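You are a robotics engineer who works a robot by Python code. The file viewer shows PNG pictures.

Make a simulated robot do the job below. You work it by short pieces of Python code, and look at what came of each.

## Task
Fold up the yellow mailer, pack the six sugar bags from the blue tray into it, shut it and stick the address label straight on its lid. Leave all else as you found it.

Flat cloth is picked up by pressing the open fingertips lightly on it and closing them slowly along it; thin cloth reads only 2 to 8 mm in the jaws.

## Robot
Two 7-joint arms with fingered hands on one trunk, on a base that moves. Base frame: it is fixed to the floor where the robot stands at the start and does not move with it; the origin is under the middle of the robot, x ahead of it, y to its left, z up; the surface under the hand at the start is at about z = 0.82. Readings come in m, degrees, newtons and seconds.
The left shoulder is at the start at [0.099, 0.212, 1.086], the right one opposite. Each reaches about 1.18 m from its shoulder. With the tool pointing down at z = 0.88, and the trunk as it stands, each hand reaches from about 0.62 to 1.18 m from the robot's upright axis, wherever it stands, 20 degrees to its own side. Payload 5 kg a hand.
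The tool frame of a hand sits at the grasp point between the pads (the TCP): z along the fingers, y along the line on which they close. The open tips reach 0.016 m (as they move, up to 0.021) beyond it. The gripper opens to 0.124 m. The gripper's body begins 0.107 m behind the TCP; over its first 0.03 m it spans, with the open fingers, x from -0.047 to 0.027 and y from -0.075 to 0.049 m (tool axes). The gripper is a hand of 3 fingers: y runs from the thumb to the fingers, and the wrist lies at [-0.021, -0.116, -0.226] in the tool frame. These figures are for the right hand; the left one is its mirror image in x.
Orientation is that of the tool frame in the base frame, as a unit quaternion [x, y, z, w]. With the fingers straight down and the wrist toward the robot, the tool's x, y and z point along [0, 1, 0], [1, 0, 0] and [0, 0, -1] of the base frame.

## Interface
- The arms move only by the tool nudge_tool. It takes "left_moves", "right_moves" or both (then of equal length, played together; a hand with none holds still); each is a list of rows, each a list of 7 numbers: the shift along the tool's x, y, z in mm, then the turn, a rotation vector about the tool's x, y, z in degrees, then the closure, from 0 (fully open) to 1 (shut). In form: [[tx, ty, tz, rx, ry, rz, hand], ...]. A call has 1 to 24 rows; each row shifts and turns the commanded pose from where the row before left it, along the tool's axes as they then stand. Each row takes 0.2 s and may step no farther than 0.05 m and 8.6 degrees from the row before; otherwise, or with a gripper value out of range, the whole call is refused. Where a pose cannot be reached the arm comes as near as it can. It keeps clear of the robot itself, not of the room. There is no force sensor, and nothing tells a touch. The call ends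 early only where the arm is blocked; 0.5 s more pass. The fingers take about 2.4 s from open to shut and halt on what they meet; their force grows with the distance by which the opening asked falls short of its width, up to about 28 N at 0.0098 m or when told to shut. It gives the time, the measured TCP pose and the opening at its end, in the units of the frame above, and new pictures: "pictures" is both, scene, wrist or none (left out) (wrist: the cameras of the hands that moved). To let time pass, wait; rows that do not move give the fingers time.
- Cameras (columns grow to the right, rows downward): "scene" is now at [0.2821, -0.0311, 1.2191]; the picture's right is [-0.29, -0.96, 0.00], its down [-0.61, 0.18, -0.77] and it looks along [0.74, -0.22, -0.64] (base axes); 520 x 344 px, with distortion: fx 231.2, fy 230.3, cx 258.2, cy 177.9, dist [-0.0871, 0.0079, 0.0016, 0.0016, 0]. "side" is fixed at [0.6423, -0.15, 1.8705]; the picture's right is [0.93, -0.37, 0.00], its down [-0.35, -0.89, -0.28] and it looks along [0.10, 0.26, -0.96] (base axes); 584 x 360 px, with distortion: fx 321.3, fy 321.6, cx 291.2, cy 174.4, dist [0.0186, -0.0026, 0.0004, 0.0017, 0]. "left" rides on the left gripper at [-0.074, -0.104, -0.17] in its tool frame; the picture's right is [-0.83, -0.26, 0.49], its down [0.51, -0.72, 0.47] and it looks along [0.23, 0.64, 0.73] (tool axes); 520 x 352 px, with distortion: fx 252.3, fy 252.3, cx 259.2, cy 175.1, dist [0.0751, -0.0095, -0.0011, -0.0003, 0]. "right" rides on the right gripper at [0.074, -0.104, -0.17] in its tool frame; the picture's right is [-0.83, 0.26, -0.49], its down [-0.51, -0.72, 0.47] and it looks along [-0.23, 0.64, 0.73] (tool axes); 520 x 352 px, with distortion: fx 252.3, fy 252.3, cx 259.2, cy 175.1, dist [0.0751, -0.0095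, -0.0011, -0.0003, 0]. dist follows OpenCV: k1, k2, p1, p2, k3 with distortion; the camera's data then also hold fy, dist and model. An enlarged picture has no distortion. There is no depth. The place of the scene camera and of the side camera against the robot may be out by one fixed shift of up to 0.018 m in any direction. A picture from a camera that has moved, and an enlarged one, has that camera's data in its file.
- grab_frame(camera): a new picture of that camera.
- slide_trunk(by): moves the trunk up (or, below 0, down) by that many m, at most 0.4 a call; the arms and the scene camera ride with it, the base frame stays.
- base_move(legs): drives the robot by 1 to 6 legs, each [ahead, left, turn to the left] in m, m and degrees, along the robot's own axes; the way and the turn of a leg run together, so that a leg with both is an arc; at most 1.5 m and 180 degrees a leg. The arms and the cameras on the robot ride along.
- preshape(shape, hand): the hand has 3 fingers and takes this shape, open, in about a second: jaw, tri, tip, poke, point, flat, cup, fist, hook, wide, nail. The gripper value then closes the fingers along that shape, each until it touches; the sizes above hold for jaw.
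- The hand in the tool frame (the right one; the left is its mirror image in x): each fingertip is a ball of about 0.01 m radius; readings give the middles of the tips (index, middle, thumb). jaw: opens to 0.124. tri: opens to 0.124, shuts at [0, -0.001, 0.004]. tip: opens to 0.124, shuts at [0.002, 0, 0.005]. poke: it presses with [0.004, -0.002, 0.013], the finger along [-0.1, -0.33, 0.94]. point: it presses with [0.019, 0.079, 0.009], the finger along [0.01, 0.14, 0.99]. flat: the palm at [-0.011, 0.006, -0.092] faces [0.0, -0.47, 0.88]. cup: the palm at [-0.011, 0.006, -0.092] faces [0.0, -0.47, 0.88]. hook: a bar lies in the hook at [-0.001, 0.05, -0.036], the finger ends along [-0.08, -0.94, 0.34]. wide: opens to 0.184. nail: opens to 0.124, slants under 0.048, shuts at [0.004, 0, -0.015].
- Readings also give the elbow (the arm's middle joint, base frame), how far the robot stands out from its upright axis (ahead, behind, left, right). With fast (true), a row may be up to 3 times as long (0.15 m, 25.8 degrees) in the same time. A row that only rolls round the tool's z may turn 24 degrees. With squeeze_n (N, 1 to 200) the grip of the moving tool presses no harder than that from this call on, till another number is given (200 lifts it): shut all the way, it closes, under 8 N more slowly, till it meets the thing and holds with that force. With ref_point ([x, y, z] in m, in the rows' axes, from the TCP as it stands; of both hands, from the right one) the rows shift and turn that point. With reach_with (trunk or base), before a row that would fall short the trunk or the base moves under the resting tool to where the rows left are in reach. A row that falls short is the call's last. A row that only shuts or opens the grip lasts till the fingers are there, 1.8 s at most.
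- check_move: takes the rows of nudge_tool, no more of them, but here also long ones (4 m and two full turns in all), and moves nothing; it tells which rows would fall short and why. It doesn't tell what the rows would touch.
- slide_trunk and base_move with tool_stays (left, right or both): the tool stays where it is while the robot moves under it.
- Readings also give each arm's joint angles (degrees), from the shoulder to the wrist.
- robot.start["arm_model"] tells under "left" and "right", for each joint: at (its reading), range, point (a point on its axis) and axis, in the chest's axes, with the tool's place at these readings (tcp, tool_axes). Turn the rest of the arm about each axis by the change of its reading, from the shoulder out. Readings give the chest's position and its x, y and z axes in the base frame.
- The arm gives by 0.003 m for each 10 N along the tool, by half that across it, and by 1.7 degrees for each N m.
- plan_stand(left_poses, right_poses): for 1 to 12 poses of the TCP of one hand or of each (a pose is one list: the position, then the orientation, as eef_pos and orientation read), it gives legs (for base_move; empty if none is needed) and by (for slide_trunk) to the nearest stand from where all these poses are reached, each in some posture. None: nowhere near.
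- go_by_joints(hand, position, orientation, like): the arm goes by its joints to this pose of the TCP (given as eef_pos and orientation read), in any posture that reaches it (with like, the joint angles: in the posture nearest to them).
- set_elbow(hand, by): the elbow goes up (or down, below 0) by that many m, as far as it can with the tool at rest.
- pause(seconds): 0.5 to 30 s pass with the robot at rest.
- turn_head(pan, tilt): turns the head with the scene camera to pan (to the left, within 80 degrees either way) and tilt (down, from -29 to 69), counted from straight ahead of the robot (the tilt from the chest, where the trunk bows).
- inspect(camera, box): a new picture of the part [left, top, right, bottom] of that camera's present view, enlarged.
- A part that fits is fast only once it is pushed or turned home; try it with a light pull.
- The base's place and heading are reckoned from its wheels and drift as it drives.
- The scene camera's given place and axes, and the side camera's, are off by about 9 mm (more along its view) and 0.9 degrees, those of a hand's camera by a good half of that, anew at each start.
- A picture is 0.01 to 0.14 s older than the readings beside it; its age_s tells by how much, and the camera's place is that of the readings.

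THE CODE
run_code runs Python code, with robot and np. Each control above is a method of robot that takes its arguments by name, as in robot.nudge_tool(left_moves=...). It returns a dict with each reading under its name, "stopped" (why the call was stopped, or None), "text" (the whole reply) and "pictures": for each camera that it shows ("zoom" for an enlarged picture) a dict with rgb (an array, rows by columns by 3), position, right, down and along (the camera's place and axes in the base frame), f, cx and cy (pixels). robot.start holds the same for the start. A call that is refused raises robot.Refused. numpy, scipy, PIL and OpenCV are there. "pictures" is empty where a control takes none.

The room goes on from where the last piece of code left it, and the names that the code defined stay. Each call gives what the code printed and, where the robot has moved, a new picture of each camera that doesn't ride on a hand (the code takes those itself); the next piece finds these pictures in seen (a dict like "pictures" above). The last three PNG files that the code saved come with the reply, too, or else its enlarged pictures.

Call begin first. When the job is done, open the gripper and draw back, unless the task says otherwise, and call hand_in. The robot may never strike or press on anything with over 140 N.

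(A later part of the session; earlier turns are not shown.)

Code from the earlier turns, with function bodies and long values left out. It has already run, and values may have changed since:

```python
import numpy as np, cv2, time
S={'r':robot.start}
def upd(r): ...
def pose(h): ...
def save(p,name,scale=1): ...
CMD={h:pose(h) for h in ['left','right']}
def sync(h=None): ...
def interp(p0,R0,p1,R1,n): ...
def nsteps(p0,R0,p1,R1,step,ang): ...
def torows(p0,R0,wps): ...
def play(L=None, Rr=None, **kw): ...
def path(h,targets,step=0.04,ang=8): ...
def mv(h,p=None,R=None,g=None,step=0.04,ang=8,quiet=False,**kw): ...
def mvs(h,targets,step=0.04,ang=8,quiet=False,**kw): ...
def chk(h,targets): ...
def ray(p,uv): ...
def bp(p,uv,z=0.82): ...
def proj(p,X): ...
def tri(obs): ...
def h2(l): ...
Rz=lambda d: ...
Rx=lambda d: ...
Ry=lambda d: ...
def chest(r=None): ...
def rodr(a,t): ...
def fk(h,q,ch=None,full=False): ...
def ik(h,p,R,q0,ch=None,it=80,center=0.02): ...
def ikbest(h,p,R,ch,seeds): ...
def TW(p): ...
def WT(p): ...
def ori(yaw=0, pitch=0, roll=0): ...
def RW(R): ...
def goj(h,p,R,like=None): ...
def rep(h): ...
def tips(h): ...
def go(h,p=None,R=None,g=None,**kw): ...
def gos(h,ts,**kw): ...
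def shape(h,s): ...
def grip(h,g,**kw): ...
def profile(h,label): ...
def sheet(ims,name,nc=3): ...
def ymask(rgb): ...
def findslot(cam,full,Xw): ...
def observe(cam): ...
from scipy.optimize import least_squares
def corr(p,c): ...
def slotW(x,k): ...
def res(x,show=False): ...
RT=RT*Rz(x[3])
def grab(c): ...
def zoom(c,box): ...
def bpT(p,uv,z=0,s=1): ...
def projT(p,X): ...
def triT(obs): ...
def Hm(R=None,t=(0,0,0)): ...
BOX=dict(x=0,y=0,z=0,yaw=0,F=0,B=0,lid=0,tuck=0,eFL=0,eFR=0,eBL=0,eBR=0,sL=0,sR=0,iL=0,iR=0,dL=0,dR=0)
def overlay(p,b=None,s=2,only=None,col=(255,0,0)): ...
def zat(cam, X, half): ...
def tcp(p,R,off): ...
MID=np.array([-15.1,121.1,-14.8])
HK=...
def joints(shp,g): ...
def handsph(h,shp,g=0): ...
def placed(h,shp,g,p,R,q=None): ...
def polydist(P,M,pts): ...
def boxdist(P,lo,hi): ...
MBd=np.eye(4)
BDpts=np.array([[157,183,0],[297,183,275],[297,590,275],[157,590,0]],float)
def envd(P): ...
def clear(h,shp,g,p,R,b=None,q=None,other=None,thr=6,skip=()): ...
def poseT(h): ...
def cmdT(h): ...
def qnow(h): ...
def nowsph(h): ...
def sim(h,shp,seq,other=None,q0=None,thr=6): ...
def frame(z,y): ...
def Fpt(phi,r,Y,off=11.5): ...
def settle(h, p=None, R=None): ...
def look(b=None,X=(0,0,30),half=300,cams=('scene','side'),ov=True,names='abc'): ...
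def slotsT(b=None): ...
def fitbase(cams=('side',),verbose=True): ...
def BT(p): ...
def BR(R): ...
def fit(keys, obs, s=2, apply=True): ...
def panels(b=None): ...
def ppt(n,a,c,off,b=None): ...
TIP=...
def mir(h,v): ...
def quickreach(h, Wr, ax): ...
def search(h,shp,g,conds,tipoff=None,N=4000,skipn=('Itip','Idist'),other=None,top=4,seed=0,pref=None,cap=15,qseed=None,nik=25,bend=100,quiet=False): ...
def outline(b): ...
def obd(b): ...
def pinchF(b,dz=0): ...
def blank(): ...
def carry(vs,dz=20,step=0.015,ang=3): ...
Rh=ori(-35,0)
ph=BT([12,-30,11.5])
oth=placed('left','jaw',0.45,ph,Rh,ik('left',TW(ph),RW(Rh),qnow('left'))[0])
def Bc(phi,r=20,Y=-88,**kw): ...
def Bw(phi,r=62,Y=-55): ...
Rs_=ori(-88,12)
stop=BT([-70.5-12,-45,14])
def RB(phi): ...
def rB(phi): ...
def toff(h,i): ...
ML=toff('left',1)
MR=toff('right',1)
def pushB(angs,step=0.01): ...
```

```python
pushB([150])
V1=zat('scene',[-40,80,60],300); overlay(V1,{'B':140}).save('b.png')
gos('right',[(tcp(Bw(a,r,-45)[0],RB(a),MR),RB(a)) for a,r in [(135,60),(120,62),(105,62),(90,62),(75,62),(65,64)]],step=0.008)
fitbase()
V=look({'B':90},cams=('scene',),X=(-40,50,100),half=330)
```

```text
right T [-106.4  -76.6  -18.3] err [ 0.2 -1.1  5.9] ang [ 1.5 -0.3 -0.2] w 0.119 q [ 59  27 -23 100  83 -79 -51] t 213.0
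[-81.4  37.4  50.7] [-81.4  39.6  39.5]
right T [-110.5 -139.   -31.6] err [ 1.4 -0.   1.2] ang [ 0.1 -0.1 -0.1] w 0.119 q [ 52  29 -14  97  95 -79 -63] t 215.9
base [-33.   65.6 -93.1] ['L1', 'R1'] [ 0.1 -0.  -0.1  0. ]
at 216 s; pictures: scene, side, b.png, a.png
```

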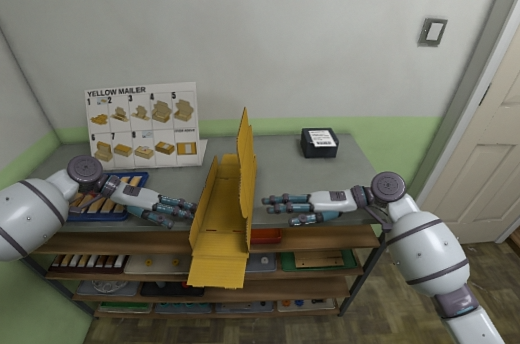

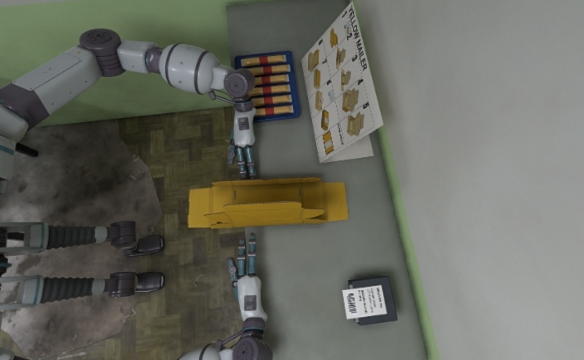

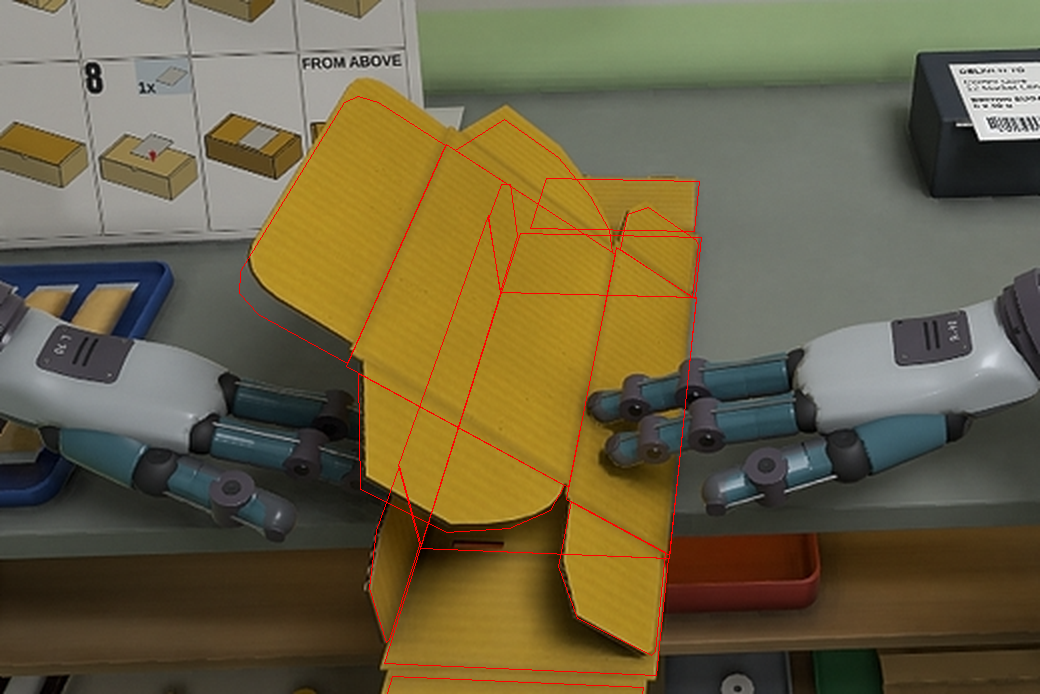

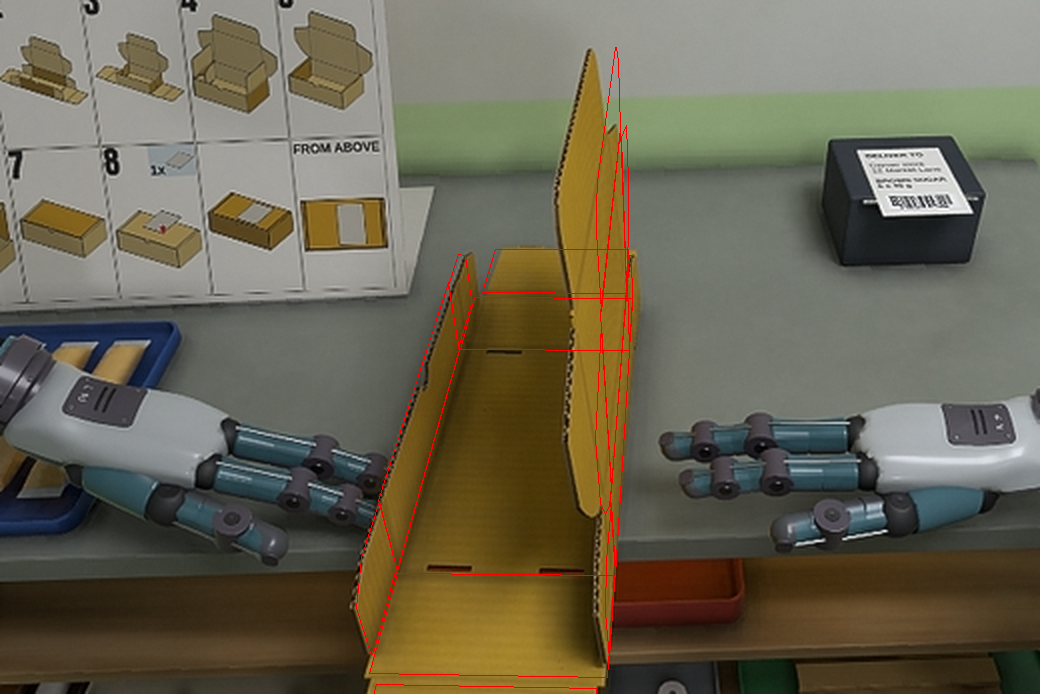

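```python
def ymask2(rgb):
    a=cv2.GaussianBlur(rgb.astype(np.float32),(0,0),0.9)+1
    return (a[...,2]/a[...,1]<0.50)&(a[...,1]/a[...,0]>0.62)&(a[...,1]/a[...,0]<0.93)&(a[...,0]>35)
def edgepts(b,n=7):
    P=panels(b); o=[]
    for nme,(M,pts) in P.items():
        for a,c in zip(pts,np.roll(pts,-1,0)):
            k=max(2,int(round(np.linalg.norm(c-a)/8+1e-3))); o.append(a+(c-a)*((np.arange(k)+0.5)/k)[:,None])
    return np.vstack(o),P
def robotmask(p):
    m=np.zeros(p['rgb'].shape[:2],np.uint8)
    for h in ('left','right'):
        N,P,Rr=nowsph(h); d=(TW(P)-p['position'])@p['along']; ok=d>0.02
        for (u,v),r_,dd in zip(projT(p,P[ok]),Rr[ok],d[ok]):
            if abs(u)<5000 and abs(v)<5000: cv2.circle(m,(int(u),int(v)),int((r_+7)/1000/dd*p['f']),1,-1)
    return m>0
from scipy.ndimage import map_coordinates
def autofit(keys,pics,rounds=(10,5,2.5),apply=True):
    v=np.array([BOX[k] for k in keys],float); v0=v.copy(); SD=[]
    for p in pics:
        m=ymask2(p['rgb']).astype(np.uint8); m=cv2.morphologyEx(m,cv2.MORPH_CLOSE,np.ones((3,3),np.uint8))
        SD.append(cv2.distanceTransform(1-m,cv2.DIST_L2,5)-cv2.distanceTransform(m,cv2.DIST_L2,5))
        if 'rm' not in p: p['rm']=robotmask(p)
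    for sc in rounds:
        E,P=edgepts(dict(zip(keys,v))); sel=[]
        for p in pics:
            H,Wd=p['rgb'].shape[:2]; sil=np.zeros((H,Wd),np.uint8)
            for nme,(M,pts) in P.items(): cv2.fillPoly(sil,[np.round(np.clip(projT(p,pts),-4000,4000)*8).astype(np.int32)],1,shift=3)
            k=int(9/1000/((TW(E.mean(0))-p['position'])@p['along'])*p['f'])|1
            sil=cv2.morphologyEx(sil,cv2.MORPH_CLOSE,np.ones((k,k),np.uint8)); din=cv2.distanceTransform(sil,cv2.DIST_L2,3)
            uv=projT(p,E); ok=(uv[:,0]>3)&(uv[:,1]>3)&(uv[:,0]<Wd-4)&(uv[:,1]<H-4); iu=np.clip(np.round(uv).astype(int),0,[Wd-1,H-1])
            ok&=(din[iu[:,1],iu[:,0]]<2.1)&~p['rm'][iu[:,1],iu[:,0]]; sel.append(ok)
        def r(v):
            E,_=edgepts(dict(zip(keys,v))); o=[]
            for p,sd,ok in zip(pics,SD,sel):
                uv=projT(p,E[ok]); d=(TW(E[ok])-p['position'])@p['along']*1000
                o.append(map_coordinates(sd,[uv[:,1],uv[:,0]],order=1,mode='nearest')*d/p['f']+0.7)
            return np.r_[np.concatenate(o),(v-v0)*0.03]
        so=least_squares(r,v,loss='cauchy',f_scale=sc*0.5,diff_step=None,x_scale=1.0,jac=lambda v:np.array([(r(v+e*0.4)-r(v-e*0.4))/0.8 for e in np.eye(len(v))]).T,max_nfev=15); v=so.x
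    J=so.jac; sd=np.sqrt(np.diag(np.linalg.inv(J.T@J+1e-6*np.eye(len(v)))))*2
    print(' '.join('%s=%.1f(%.1f)'%t for t in zip(keys,v,sd)),'med res %.2f'%np.median(np.abs(so.fun)),'n',len(so.fun))
    if apply: BOX.update(zip(keys,v))
gos('left',[(tcp(stop+[0,50,10],Rs_,ML),Rs_),(tcp(stop+[-40,90,120],Rs_,ML),Rs_)])
gos('right',[(tcp([-130,-130,110],RB(60),MR),RB(60))])
BOX['B']=94
V=look(cams=('scene','side'),X=(-40,50,100),half=330)
autofit(['x','y','yaw','F','B','lid','tuck'],list(V.values()))
overlay(V['scene']).save('a.png'); overlay(V['side']).save('b.png')
```

```text
left T [-132.1  363.8   83.1] err [-0.9  1.7  0.1] ang [ 0.2  0.5 -0.2] w 0.1191 q [ 79  68 -45  93 122 -79 -72] t 218.1
right T [-152.7 -228.2   23.2] err [ 1.  -0.4  1.5] ang [-0.  -0.  -0.1] w 0.119 q [ 48  37  -6 102 104 -83 -62] t 219.3
x=-35.9(0.3) y=66.1(0.2) yaw=-94.2(0.1) F=95.1(0.2) B=92.2(0.7) lid=2.6(1.2) tuck=-1.9(1.1) med res 1.21 n 493
at 219 s; pictures: scene, side, a.png, b.png
```

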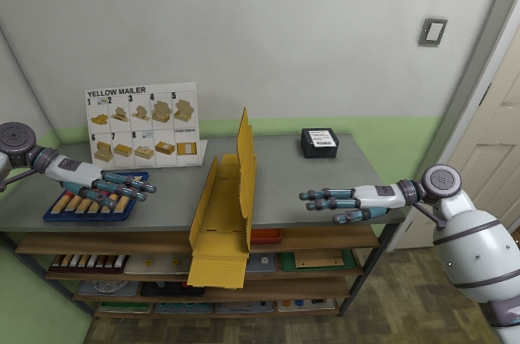

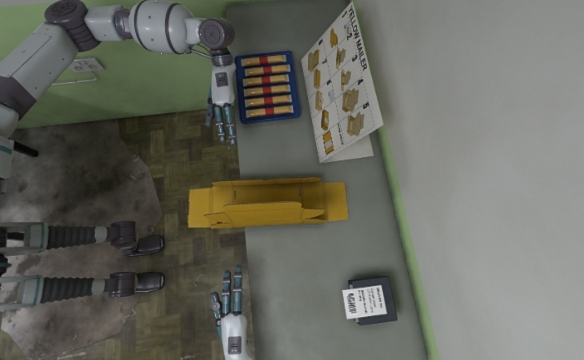

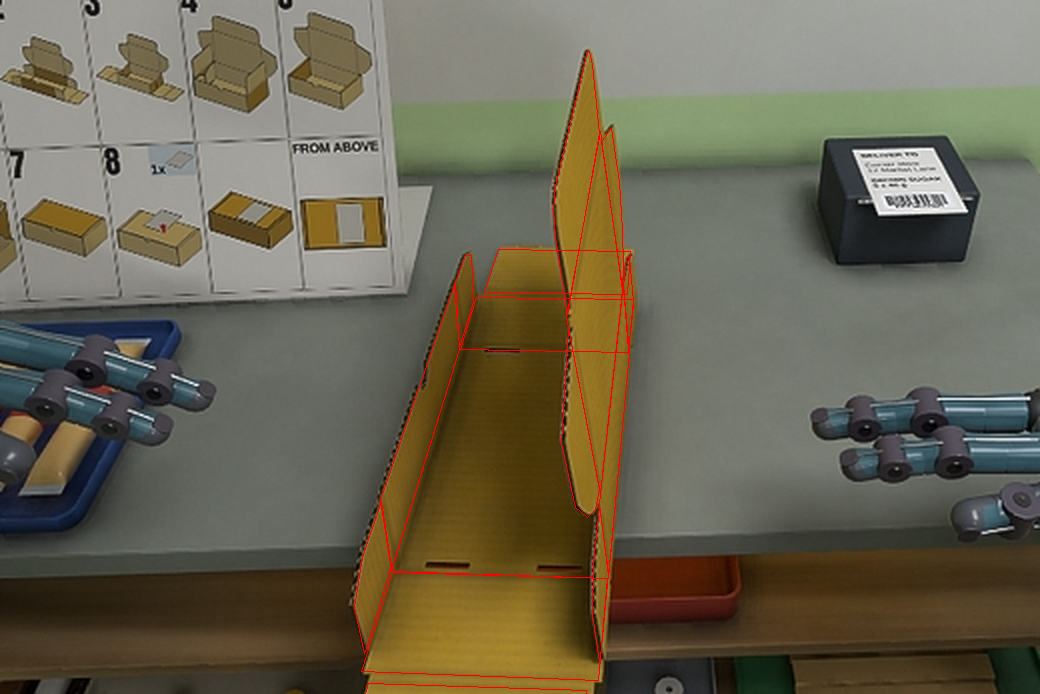

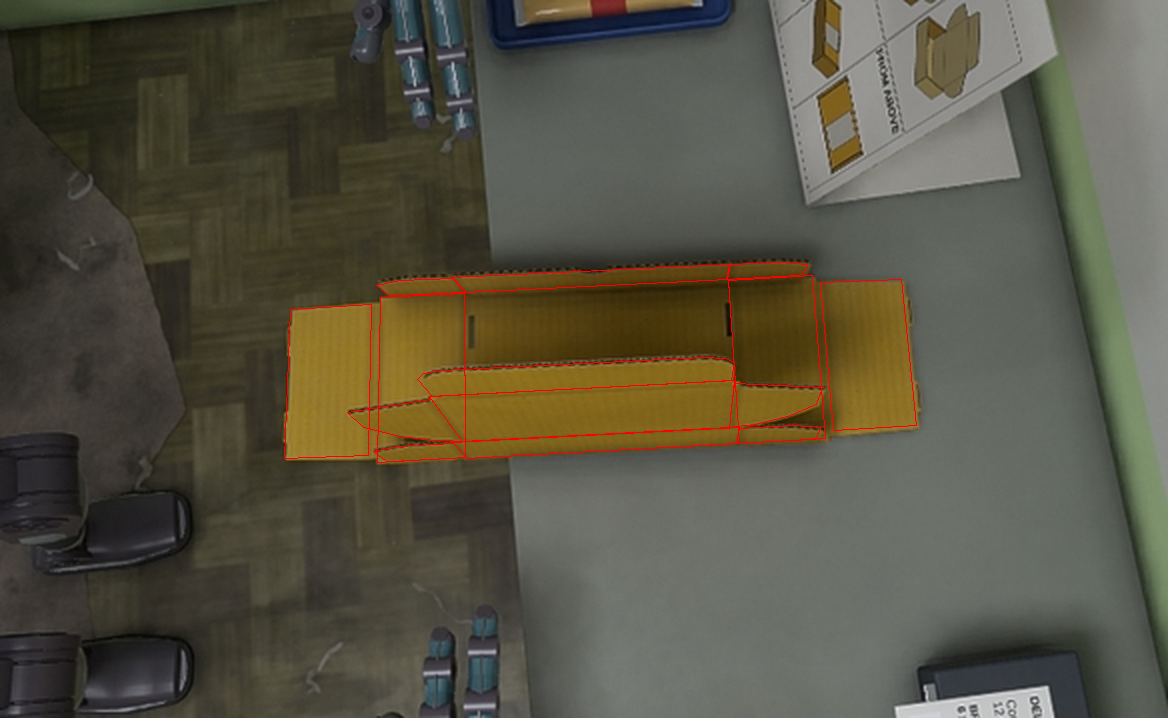

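```python
go('left',[-60,200,170],ori(-94,12)); shape('left','jaw'); grip('left',0.45,squeeze_n=200)
Rq=BR(ori(0,12)); pq=BT([-2,25,48])
sim('left','jaw',[(pq+[0,20,100],Rq,0.45,{}),(pq,Rq,0.45,{}),(pq,Rq,0,{})])
go('left',pq+[0,20,100],Rq); settle('left'); go('left',pq,step=0.02)
grip('left',0.0); print(S['r']['left_width'])
overlay(zat('scene',[-40,50,100],330)).save('c.png')
grip('left',0.45); go('left',pq+[0,20,100]); go('left',pq+[-20,130,130])
def meas(keys,X=None,half=330,cams=('scene','side'),**kw):
    X=BT([0,0,90]) if X is None else X
    V={c:(zat(c,X,half*(1.2 if c=='side' else 1)) if c in('scene','side') else grab(c)) for c in cams}
    autofit(keys,list(V.values()),**kw)
    for c,n in zip(cams,'abc'): overlay(V[c]).save(n+'.png')
    return V
V=meas(['x','y','yaw','F','B','lid','tuck'])
```

```text
left T [-57.5 201.2 171.8] err [2.5 1.2 1.8] ang [ 0.2  0.6 -0.2] w 0.1191 q [ 95  50 -50  89 115 -84 -58] t 221.4
[-11.  86. 148.] {} IK ok 35 [ 97  38 -53  83 108 -80 -55] []
[-11.  66.  48.] {} IK ok 39 [ 90  35 -53  82 104 -76 -60] ['F-Tprox -6', 'B-Mmid 4', 'lid-Mprox -5']
[-11.  66.  48.] {} IK ok 39 [ 90  35 -53  82 104 -76 -60] ['F-Ttip -7', 'B-Itip -11', 'lid-Mprox -14']
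left T [-10.   88.5 144.8] err [ 0.8  2.3 -3.2] ang [ 0.3  0.4 -0. ] w 0.0678 q [ 97  38 -54  83 109 -80 -56] t 226.0
left T [-8.6 64.7 48.7] err [ 2.2 -1.5  0.7] ang [-0.4  0.3 -0. ] w 0.0678 q [ 91  36 -56  81 106 -74 -60] t 228.8
0.1217
left T [ -8.4  86.  149.2] err [ 2.4 -0.2  1.2] ang [-0.4  0.2 -0. ] w 0.0685 q [ 97  38 -53  83 109 -80 -56] t 234.5
left T [-29.9 196.  179.1] err [ 0.9 -0.2  1.1] ang [-0.4 -0.1  0.1] w 0.0685 q [ 97  47 -50  84 114 -85 -60] t 235.5
x=-37.3(0.3) y=80.3(0.4) yaw=-94.6(0.1) F=83.4(0.4) B=60.8(0.4) lid=-322.6(0.7) tuck=-52.3(1.7) med res 1.51 n 460
at 236 s; pictures: scene, side, c.png, a.png, b.png
```

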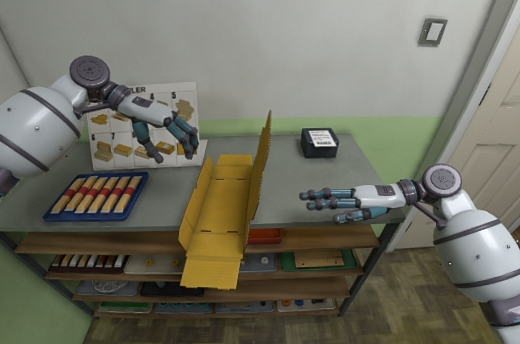

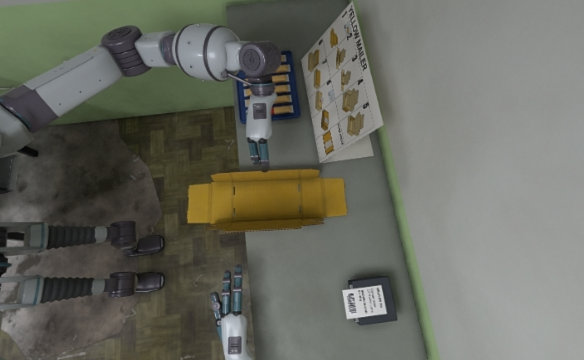

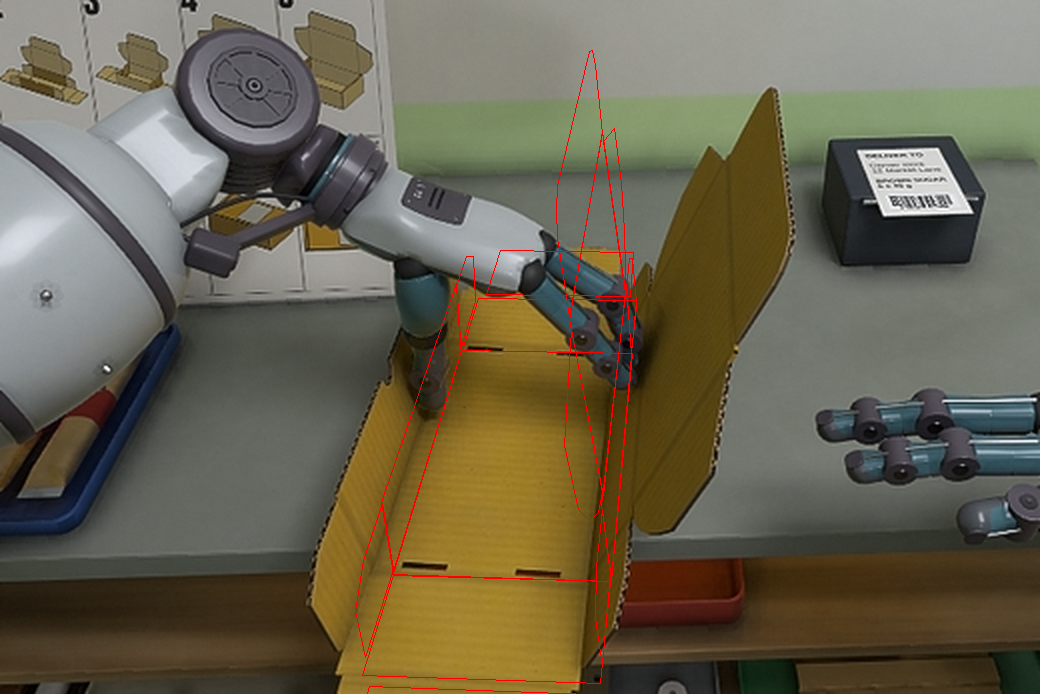

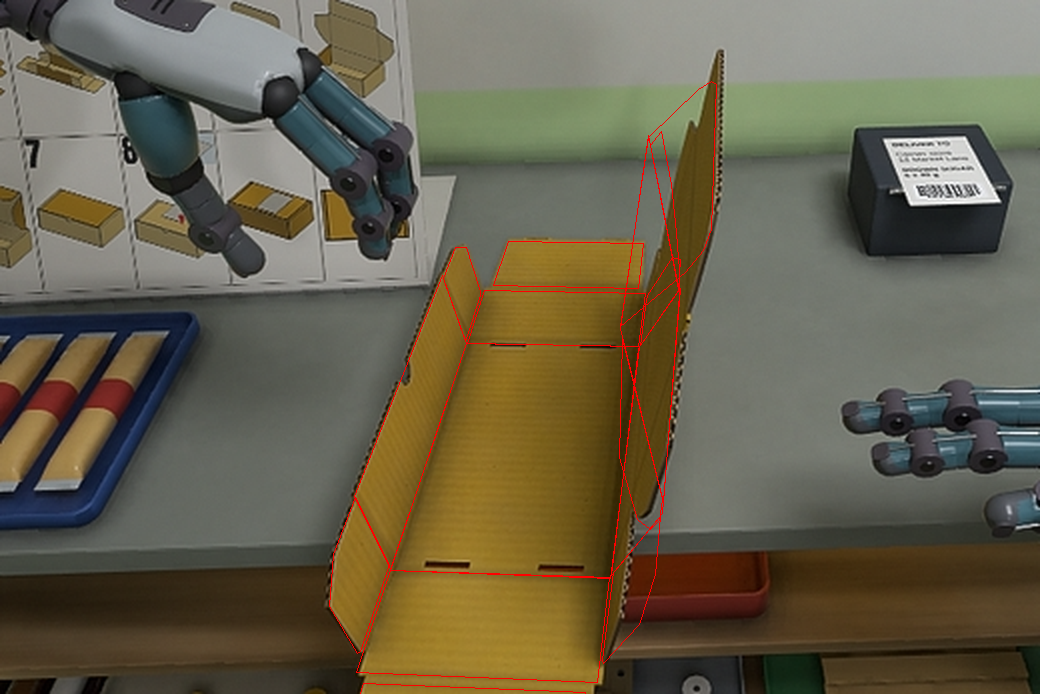

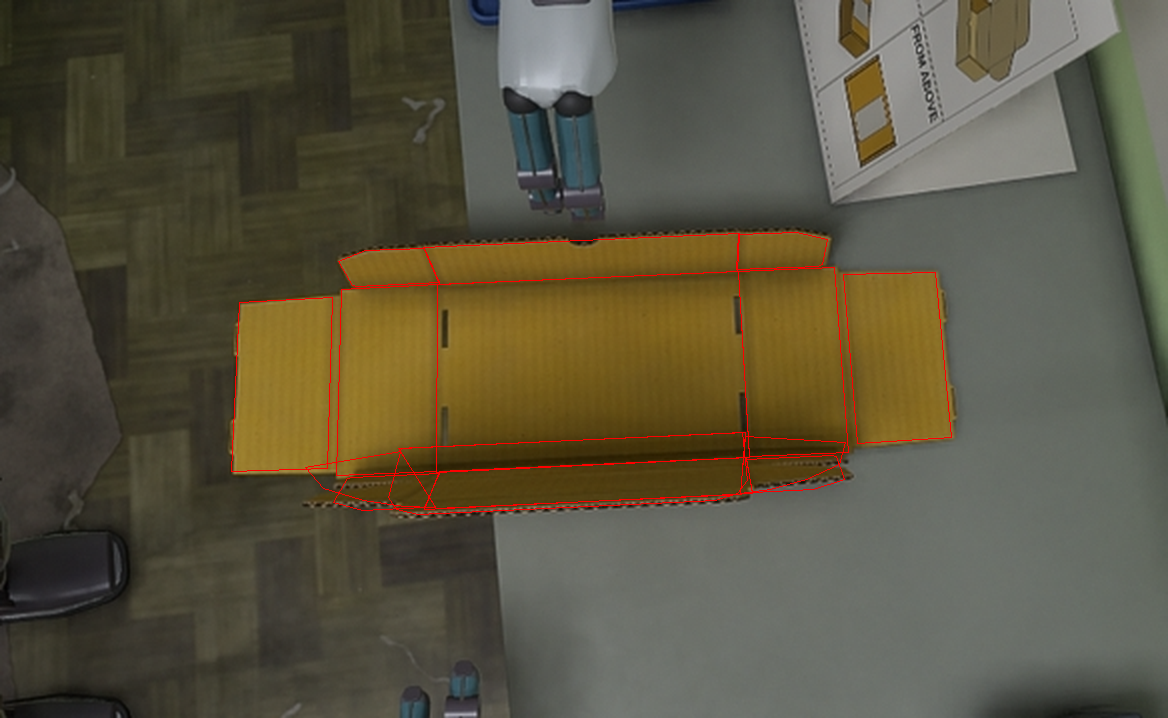

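```python
BOX.update(B=77,lid=0,tuck=0)
autofit(['x','y','yaw','F','B'],list(V.values()))
go('left',[-70,330,140],ori(-80,12)); shape('left','flat'); upd(robot.pause(seconds=1)); ML=toff('left',1); print(ML)
def stopat(Y=-45):
    global stop
    stop=BT([-70.5-13,Y,13]); gos('left',[(tcp(stop+[0,40,70],Rs_,ML),Rs_)],quiet=True); settle('left')
    gos('left',[(tcp(stop+[0,14,3],Rs_,ML),Rs_),(tcp(stop+[0,1,1],Rs_,ML),Rs_)],step=0.015); print(np.round(tips('left')[1],1),stop)
stopat()
gos('right',[(tcp(Bw(50,70,-45)[0],RB(60),MR),RB(60))]); settle('right')
gos('right',[(tcp(Bw(a,62,-45)[0],RB(a),MR),RB(a)) for a in (65,80,90,98)],step=0.008)
BOX['B']=95; V=meas(['x','y','yaw','F','B'])
gos('right',[(tcp(Bw(a,62,-45)[0],RB(a),MR),RB(a)) for a in (85,70,60)],step=0.008)
BOX['B']=88; V=meas(['x','y','yaw','F','B'])
```

```text
x=-37.4(0.2) y=79.8(0.3) yaw=-94.5(0.1) F=83.0(0.4) B=77.1(0.1) med res 1.08 n 405
left T [-70.5 326.8 140. ] err [-0.5 -3.2  0. ] ang [-0.1 -0.3 -0.1] w 0.0685 q [ 87  63 -46  91 117 -77 -60] t 236.8
[ 16.4 131.1 -25.1]
left T [-97.6 291.5 -34.3] err [-1.1  1.6  3.5] ang [-0.1  0.  -0.4] w 0.0001 q [ 76  58 -50  89 115 -71 -75] t 242.8
[-77.6 169.1  17.8] [-75.8138 166.5861  13.    ]
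right T [-117.9 -139.2  -40.6] err [-2.2 -0.7 -0. ] ang [-0.1  0.2  0. ] w 0.119 q [ 52  29 -14  97  96 -79 -64] t 244.0
right T [-109.7  -92.2  -12.5] err [2.6 1.7 3.5] ang [ 0.1 -0.3 -0.1] w 0.119 q [ 56  28 -19 100  90 -78 -56] t 247.2
x=-37.2(0.3) y=81.4(0.2) yaw=-94.1(0.1) F=85.7(0.3) B=98.3(0.1) med res 1.22 n 425
right T [-110.8 -123.2  -36.5] err [2.9 1.2 2.3] ang [ 0.2 -0.  -0. ] w 0.119 q [ 53  28 -15  96  95 -78 -63] t 248.9
x=-37.9(0.3) y=81.1(0.2) yaw=-93.9(0.1) F=86.6(0.3) B=90.3(0.1) med res 1.19 n 480
at 249 s; pictures: scene, side, a.png, b.png
```

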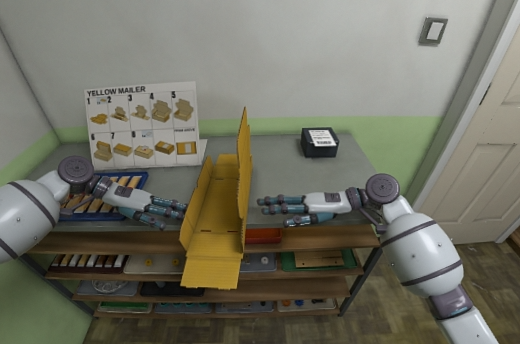

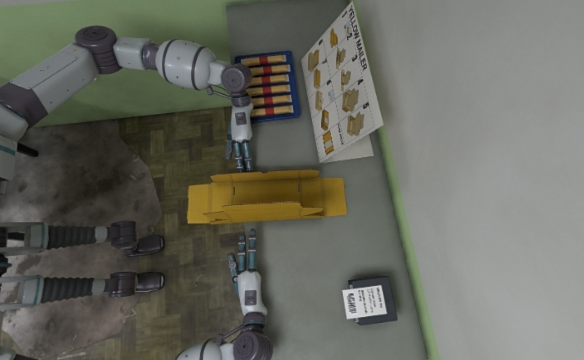

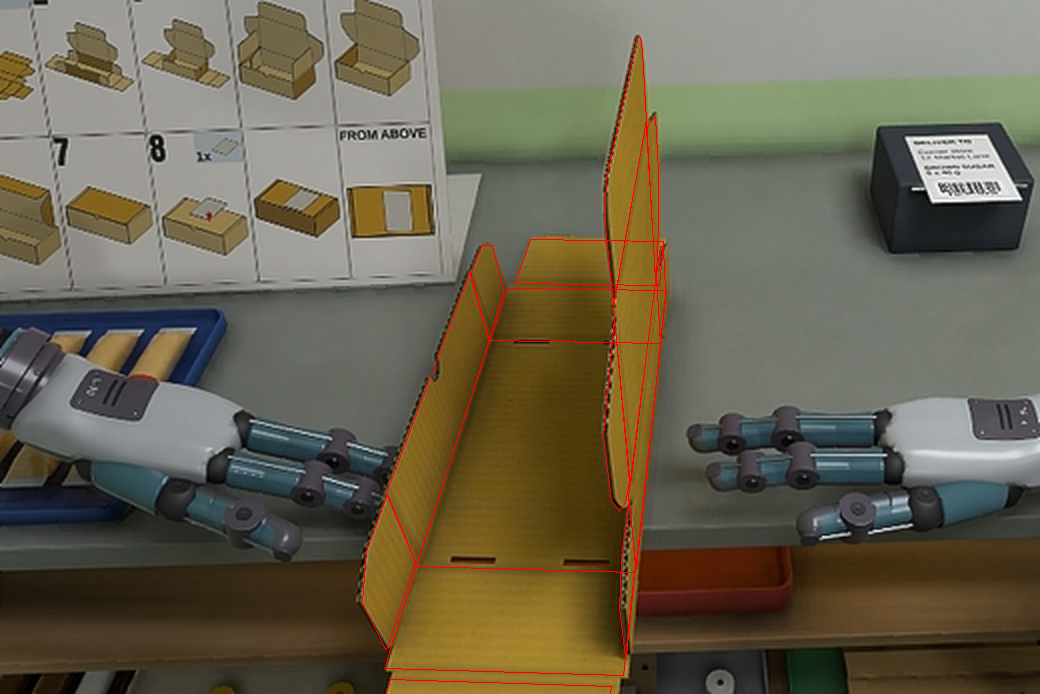

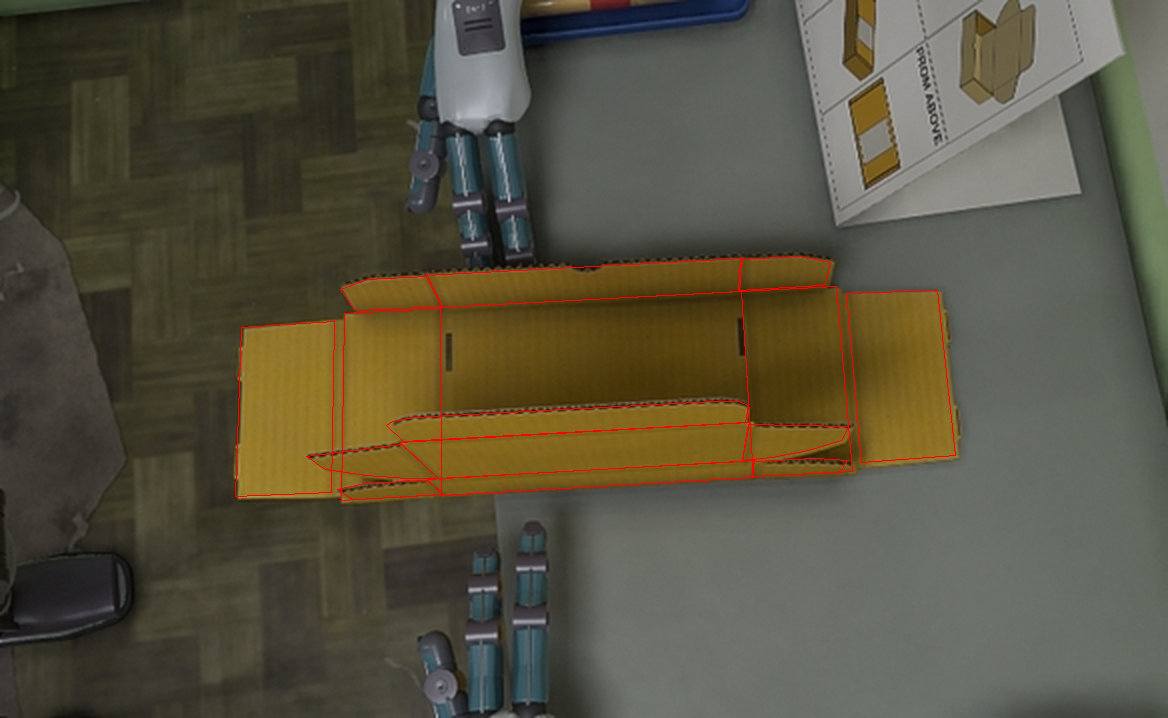

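```python
def envd(P):
    return {'table':boxdist(P,(-117,-480,-800),(375,890,0)),'wall':372-P[:,0],'disp':boxdist(P,(152,-328,0),(298,-198,84)),'board':polydist(P,MBd,BDpts),'tray':boxdist(P,(-100,355,0),(122,642,32))}
def plan(h,ts,allow=(),b=None,thr=2,step=0.012,ang=6,other=True,verbose=True):
    W=path(h,[(None if t[0] is None else TW(t[0]), None if len(t)<2 or t[1] is None else RW(t[1]), None if len(t)<3 else t[2]) for t in ts],step,ang)
    shp=S['r'][h+'_shape']; q=qnow(h); worst={}; o=nowsph('left' if h=='right' else 'right') if other else None; PN=panels(b)
    for i,(p,R,g) in enumerate(W):
        if i%3==0 or i==len(W)-1: q,e,m=ik(h,p,R,q,it=12,center=0.002); qq=q if e<0.01 else None
        else: qq=None
        N,P,Rr=placed(h,shp,g,WT(p),RT.inv()*R,qq); D=envd(P)
        for n,(M,pts) in PN.items(): D[n]=polydist(P,M,pts)
        if o is not None: D['other']=(np.linalg.norm(P[:,None]-o[1][None],axis=2)-o[2][None]).min(1)
        for n,d in D.items():
            d=d-Rr; j=d.argmin()
            if d[j]<worst.get(n,(1e9,))[0]: worst[n]=(d[j],N[j],i)
    bad={n:v for n,v in worst.items() if v[0]<(thr if n not in('other','board','disp','wall') else thr+6) and n not in allow}
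    near={n:v for n,v in worst.items() if v[0]<8 and n not in bad}
    f=lambda D:', '.join('%s-%s %.0f@%d'%(n,v[1],v[0],v[2]) for n,v in D.items())
    W2=path(h,[(None if t[0] is None else TW(t[0]), None if len(t)<2 or t[1] is None else RW(t[1]), 0) for t in ts],0.3,60)
    t=robot.check_move(**{h+'_moves':torows(*CMD[h],W2[:24])})['text']
    if verbose or bad: print(h,'plan: n=%d'%len(W),'BAD '+f(bad) if bad else 'ok','| near',f(near))
    if not t.startswith('every'): print(t[:350]); return False
    return not bad
class Halt(Exception): pass
def gox(h,ts,allow=(),b=None,thr=2,other=True,**kw):
    if not plan(h,ts,allow,b,thr,other=other,verbose=False): raise Halt('not moved')
    r=gos(h,ts,**kw)
    if r.get('stopped'): raise Halt('stopped')
    return r
gox('left',[(tcp(stop+[0,40,10],Rs_,ML),Rs_),(tcp(stop+[0,90,130],Rs_,ML),Rs_)],thr=-2)
shape('left','jaw'); grip('left',0.8)
Rh=BR(ori(0,0)); ph=BT([-6,45,12])
gox('left',[(ph+[0,30,110],Rh)]); settle('left')
plan('left',[(ph+[0,0,90],Rh),(ph,Rh)],allow=('base','table'))
def Ec(n,a,r=47,hz=40,**kw):
    sg={'eFL':-1,'eFR':1,'eBL':1,'eBR':-1}[n]; b={n:a,**kw}; return (ppt(n,hz,r*sg,-11.5,b),b)
oth=placed('left','jaw',0.8,ph,Rh,ik('left',TW(ph),RW(Rh),qnow('left'))[0])
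for n in ['eFR','eBR']:
  for shp in ['point','poke']:
    print(n,shp,np.round(Ec(n,0)[0]),np.round(Ec(n,140)[0])); search('right',shp,0,[Ec(n,a,**({'eFR':90} if n=='eBR' else {})) for a in (0,50,95,142)],top=3,N=4000,nik=12,other=oth)
```

```text
left plan: n=15 BAD table-Mtip -6@0 | near 
Traceback (most recent call last):
  File "code54", line 30, in <module>
    gox('left',[(tcp(stop+[0,40,10],Rs_,ML),Rs_),(tcp(stop+[0,90,130],Rs_,ML),Rs_)],thr=-2)
    ~~~^^^^^^^^^^^^^^^^^^^^^^^^^^^^^^^^^^^^^^^^^^^^^^^^^^^^^^^^^^^^^^^^^^^^^^^^^^^^^^^^^^^^
  File "code54", line 26, in gox
    if not plan(h,ts,allow,b,thr,other=other,verbose=False): raise Halt('not moved')
                                                             ^^^^^^^^^^^^^^^^^^^^^^^
Halt: not moved
at 249 s; pictures: scene, side
```

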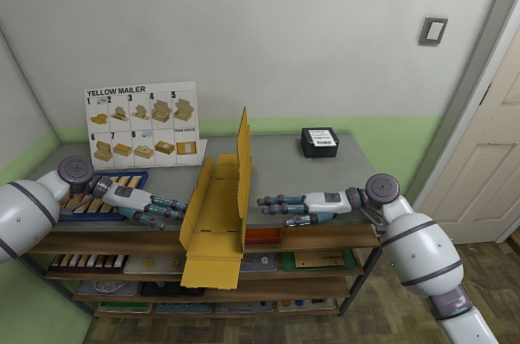

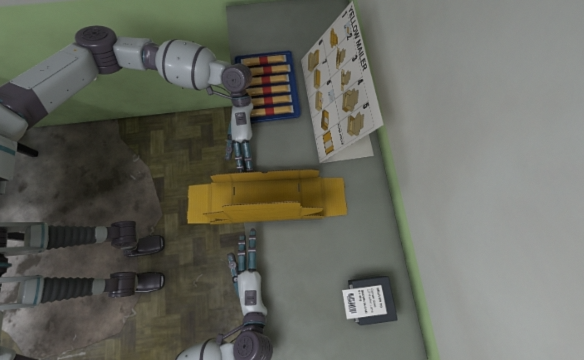

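```python
HK['flat']=[(14,92,-58),(15,112,-38),(16,118,-30),(-17,96,-60),(-16,120,-35),(-15,131,-24.5),(35,3,-86),(48,50,-66),(53,68,-58)]
MID=np.array([-15,131,-24.5]); TIP['flat']=MID
gox('left',[(tcp(stop+[0,40,10],Rs_,ML),Rs_),(tcp(stop+[0,90,130],Rs_,ML),Rs_)],thr=-2)
shape('left','jaw'); grip('left',0.8)
Rh=BR(ori(0,0)); ph=BT([-6,45,12])
gox('left',[(ph+[0,30,110],Rh)]); settle('left')
plan('left',[(ph+[0,0,90],Rh),(ph,Rh)],allow=('base','table'))
def Ec(n,a,r=47,hz=40,**kw):
    sg={'eFL':-1,'eFR':1,'eBL':1,'eBR':-1}[n]; b={n:a,**kw}; return (ppt(n,hz,r*sg,-11.5,b),b)
oth=placed('left','jaw',0.8,ph,Rh,ik('left',TW(ph),RW(Rh),qnow('left'))[0])
for n in ['eFR','eBR']:
  for shp in ['point','poke']:
    print(n,shp,np.round(Ec(n,0)[0]),np.round(Ec(n,140)[0])); search('right',shp,0,[Ec(n,a,**({'eFR':90} if n=='eBR' else {})) for a in (0,50,95,142)],top=3,N=4000,nik=12,other=oth)
```

```text
left T [-99.1 382.7  95.5] err [-2.6  3.8  4.3] ang [-0.2 -0.2 -0.4] w 0.0001 q [ 82  65 -45  86 121 -83 -74] t 250.6
left T [  5.  115.6 126.2] err [-2.4  1.6  4.2] ang [0.1 0.1 0.1] w 0.0261 q [101  37 -58  81 101 -85 -54] t 256.2
left plan: n=12 ok | near table-Itip -3@11, base-Itip -6@11, B-Mprox 7@10, lid-Mprox 7@3
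eFR point [-190.  176.   41.] [-118.  121.   44.]
   clr 2 marg 23 z [ 0.72 -0.66  0.2 ] y [0.67 0.74 0.04] [ 48   9 -67 112 -75 -75 -23] []
   clr 1 marg 25 z [ 0.81 -0.29 -0.5 ] y [-0.42  0.29 -0.86] [125   9 -98 101  69 -87 -62] []
   clr 1 marg 24 z [ 0.74 -0.46 -0.48] y [-0.2   0.54 -0.82] [124  11 -98 105  63 -87 -38] []
eFR poke [-190.  176.   41.] [-118.  121.   44.]
   clr 3 marg 22 z [ 0.96 -0.11 -0.27] y [0.22 0.87 0.44] [ 59  23 -67 120 -44 -52  12] []
   clr 2 marg 24 z [ 0.88 -0.18 -0.44] y [0.45 0.6  0.66] [ 55  16 -64 119 -50 -63  28] []
   clr 3 marg 22 z [ 0.95 -0.1  -0.3 ] y [0.25 0.83 0.5 ] [ 58  23 -66 120 -45 -51  16] []
eBR point [-201.   10.   42.] [-122.   56.   41.]
   clr 3 marg 11 z [ 0.75  0.65 -0.14] y [ 0.64 -0.76 -0.14] [ 20  -5 -37 123 -50 -46 125] []
   clr 3 marg 8 z [ 0.71  0.7  -0.  ] y [ 0.64 -0.66 -0.4 ] [ 19  -8 -34 126 -36 -46 128] []
   clr 2 marg 8 z [ 0.95 -0.1  -0.3 ] y [0.25 0.83 0.5 ] [ 41  33 -48 127 -44 -36  14] []
eBR poke [-201.   10.   42.] [-122.   56.   41.]
   clr 3 marg 20 z [ 0.82  0.07 -0.57] y [-0.44 -0.57 -0.7 ] [ 127   11 -110  111   69  -92 -105] []
   clr 3 marg 17 z [ 0.88  0.07 -0.47] y [-0.4  -0.46 -0.8 ] [ 125   13 -109  114   62  -91  -96] []
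   clr 2 marg 20 z [ 0.84 -0.04 -0.54] y [-0.5  -0.42 -0.75] [ 126   10 -109  109   70  -92  -95] []
at 257 s; pictures: scene, side
```

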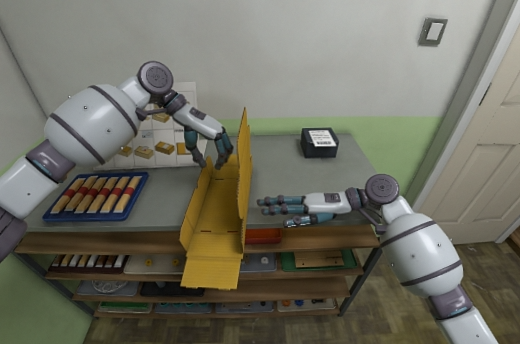

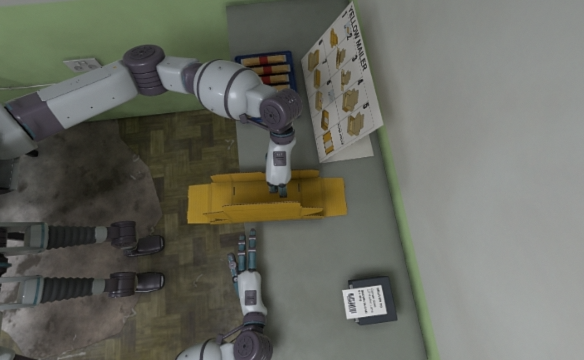

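```python
gox('right',[(tcp([-150,-260,150],RB(60),MR),RB(60))])
def grabF(Y=0,h='left',hz=36):
    p=ppt('F',hz,Y,0); R=BR(ori(0,0)); grip(h,0.65)
    gox(h,[(p+[0,0,80],R)]); settle(h); gox(h,[(p,R)],step=0.02,thr=0)
    grip(h,1,squeeze_n=20); b0=dict(BOX); pc,Rc=cmdT(h)
    return dict(h=h,off=Rz(-b0['yaw']).apply(pc-[b0['x'],b0['y'],0]),R=Rz(-b0['yaw'])*Rc)
def held(G,x,y,yaw,dz=0): return Rz(yaw).apply(G['off'])+[x,y,dz], Rz(yaw)*G['R']
def carry(G,vs,dz=8,step=0.015,ang=3):
    prev=(BOX['x'],BOX['y'],BOX['yaw'])
    for v in vs:
        for t in np.linspace(0.2,1,5):
            w=np.array(prev)+(np.array(v)-prev)*t; m=min(obd(dict(x=w[0],y=w[1],yaw=w[2])).items(),key=lambda k:k[1])
            if m[1]<8: raise Halt('box near %s %s'%(m,w))
        prev=v
    ts=[held(G,BOX['x'],BOX['y'],BOX['yaw'],dz)]+[held(G,*v,dz) for v in vs]+[held(G,*vs[-1],0)]
    gox(G['h'],ts,allow=list(panels().keys()),step=step,ang=ang); BOX.update(x=vs[-1][0],y=vs[-1][1],yaw=vs[-1][2])
def letgo(h,g=0.65,up=90):
    grip(h,g); go(h,cmdT(h)[0]+[0,0,up],step=0.03,quiet=True)
G=grabF(Y=-20)
carry(G,[(-10,0,-85),(30,-30,-62)])
letgo('left')
V=meas(['x','y','yaw','F','B'])
```

```text
right T [-169.4 -359.4   62.2] err [ 4.3 -1.5  0.5] ang [ 0.3  0.1 -0. ] w 0.119 q [ 47  46   3  97 114 -91 -66] t 259.1
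left T [-12.1 152.2 117.7] err [0.9 0.1 0.3] ang [-0.2 -0.2 -0.4] w 0.0434 q [ 98  41 -56  84 102 -85 -56] t 260.8
left T [-12.6 152.2  36.4] err [ 0.4  0.  -1. ] ang [ 0.5 -0.1  0.1] w 0.0434 q [ 93  41 -58  83  99 -80 -60] t 263.3
left T [13.1 43.1 34.7] err [-0.4 -0.4 -2.7] ang [ 0.3 -0.   0.2] w 0.001 q [ 94  36 -62  91  78 -65 -16] t 269.7
x=27.0(0.3) y=-23.2(0.2) yaw=-61.9(0.1) F=93.9(0.3) B=88.8(0.1) med res 2.09 n 490
at 273 s; pictures: scene, side, a.png, b.png
```

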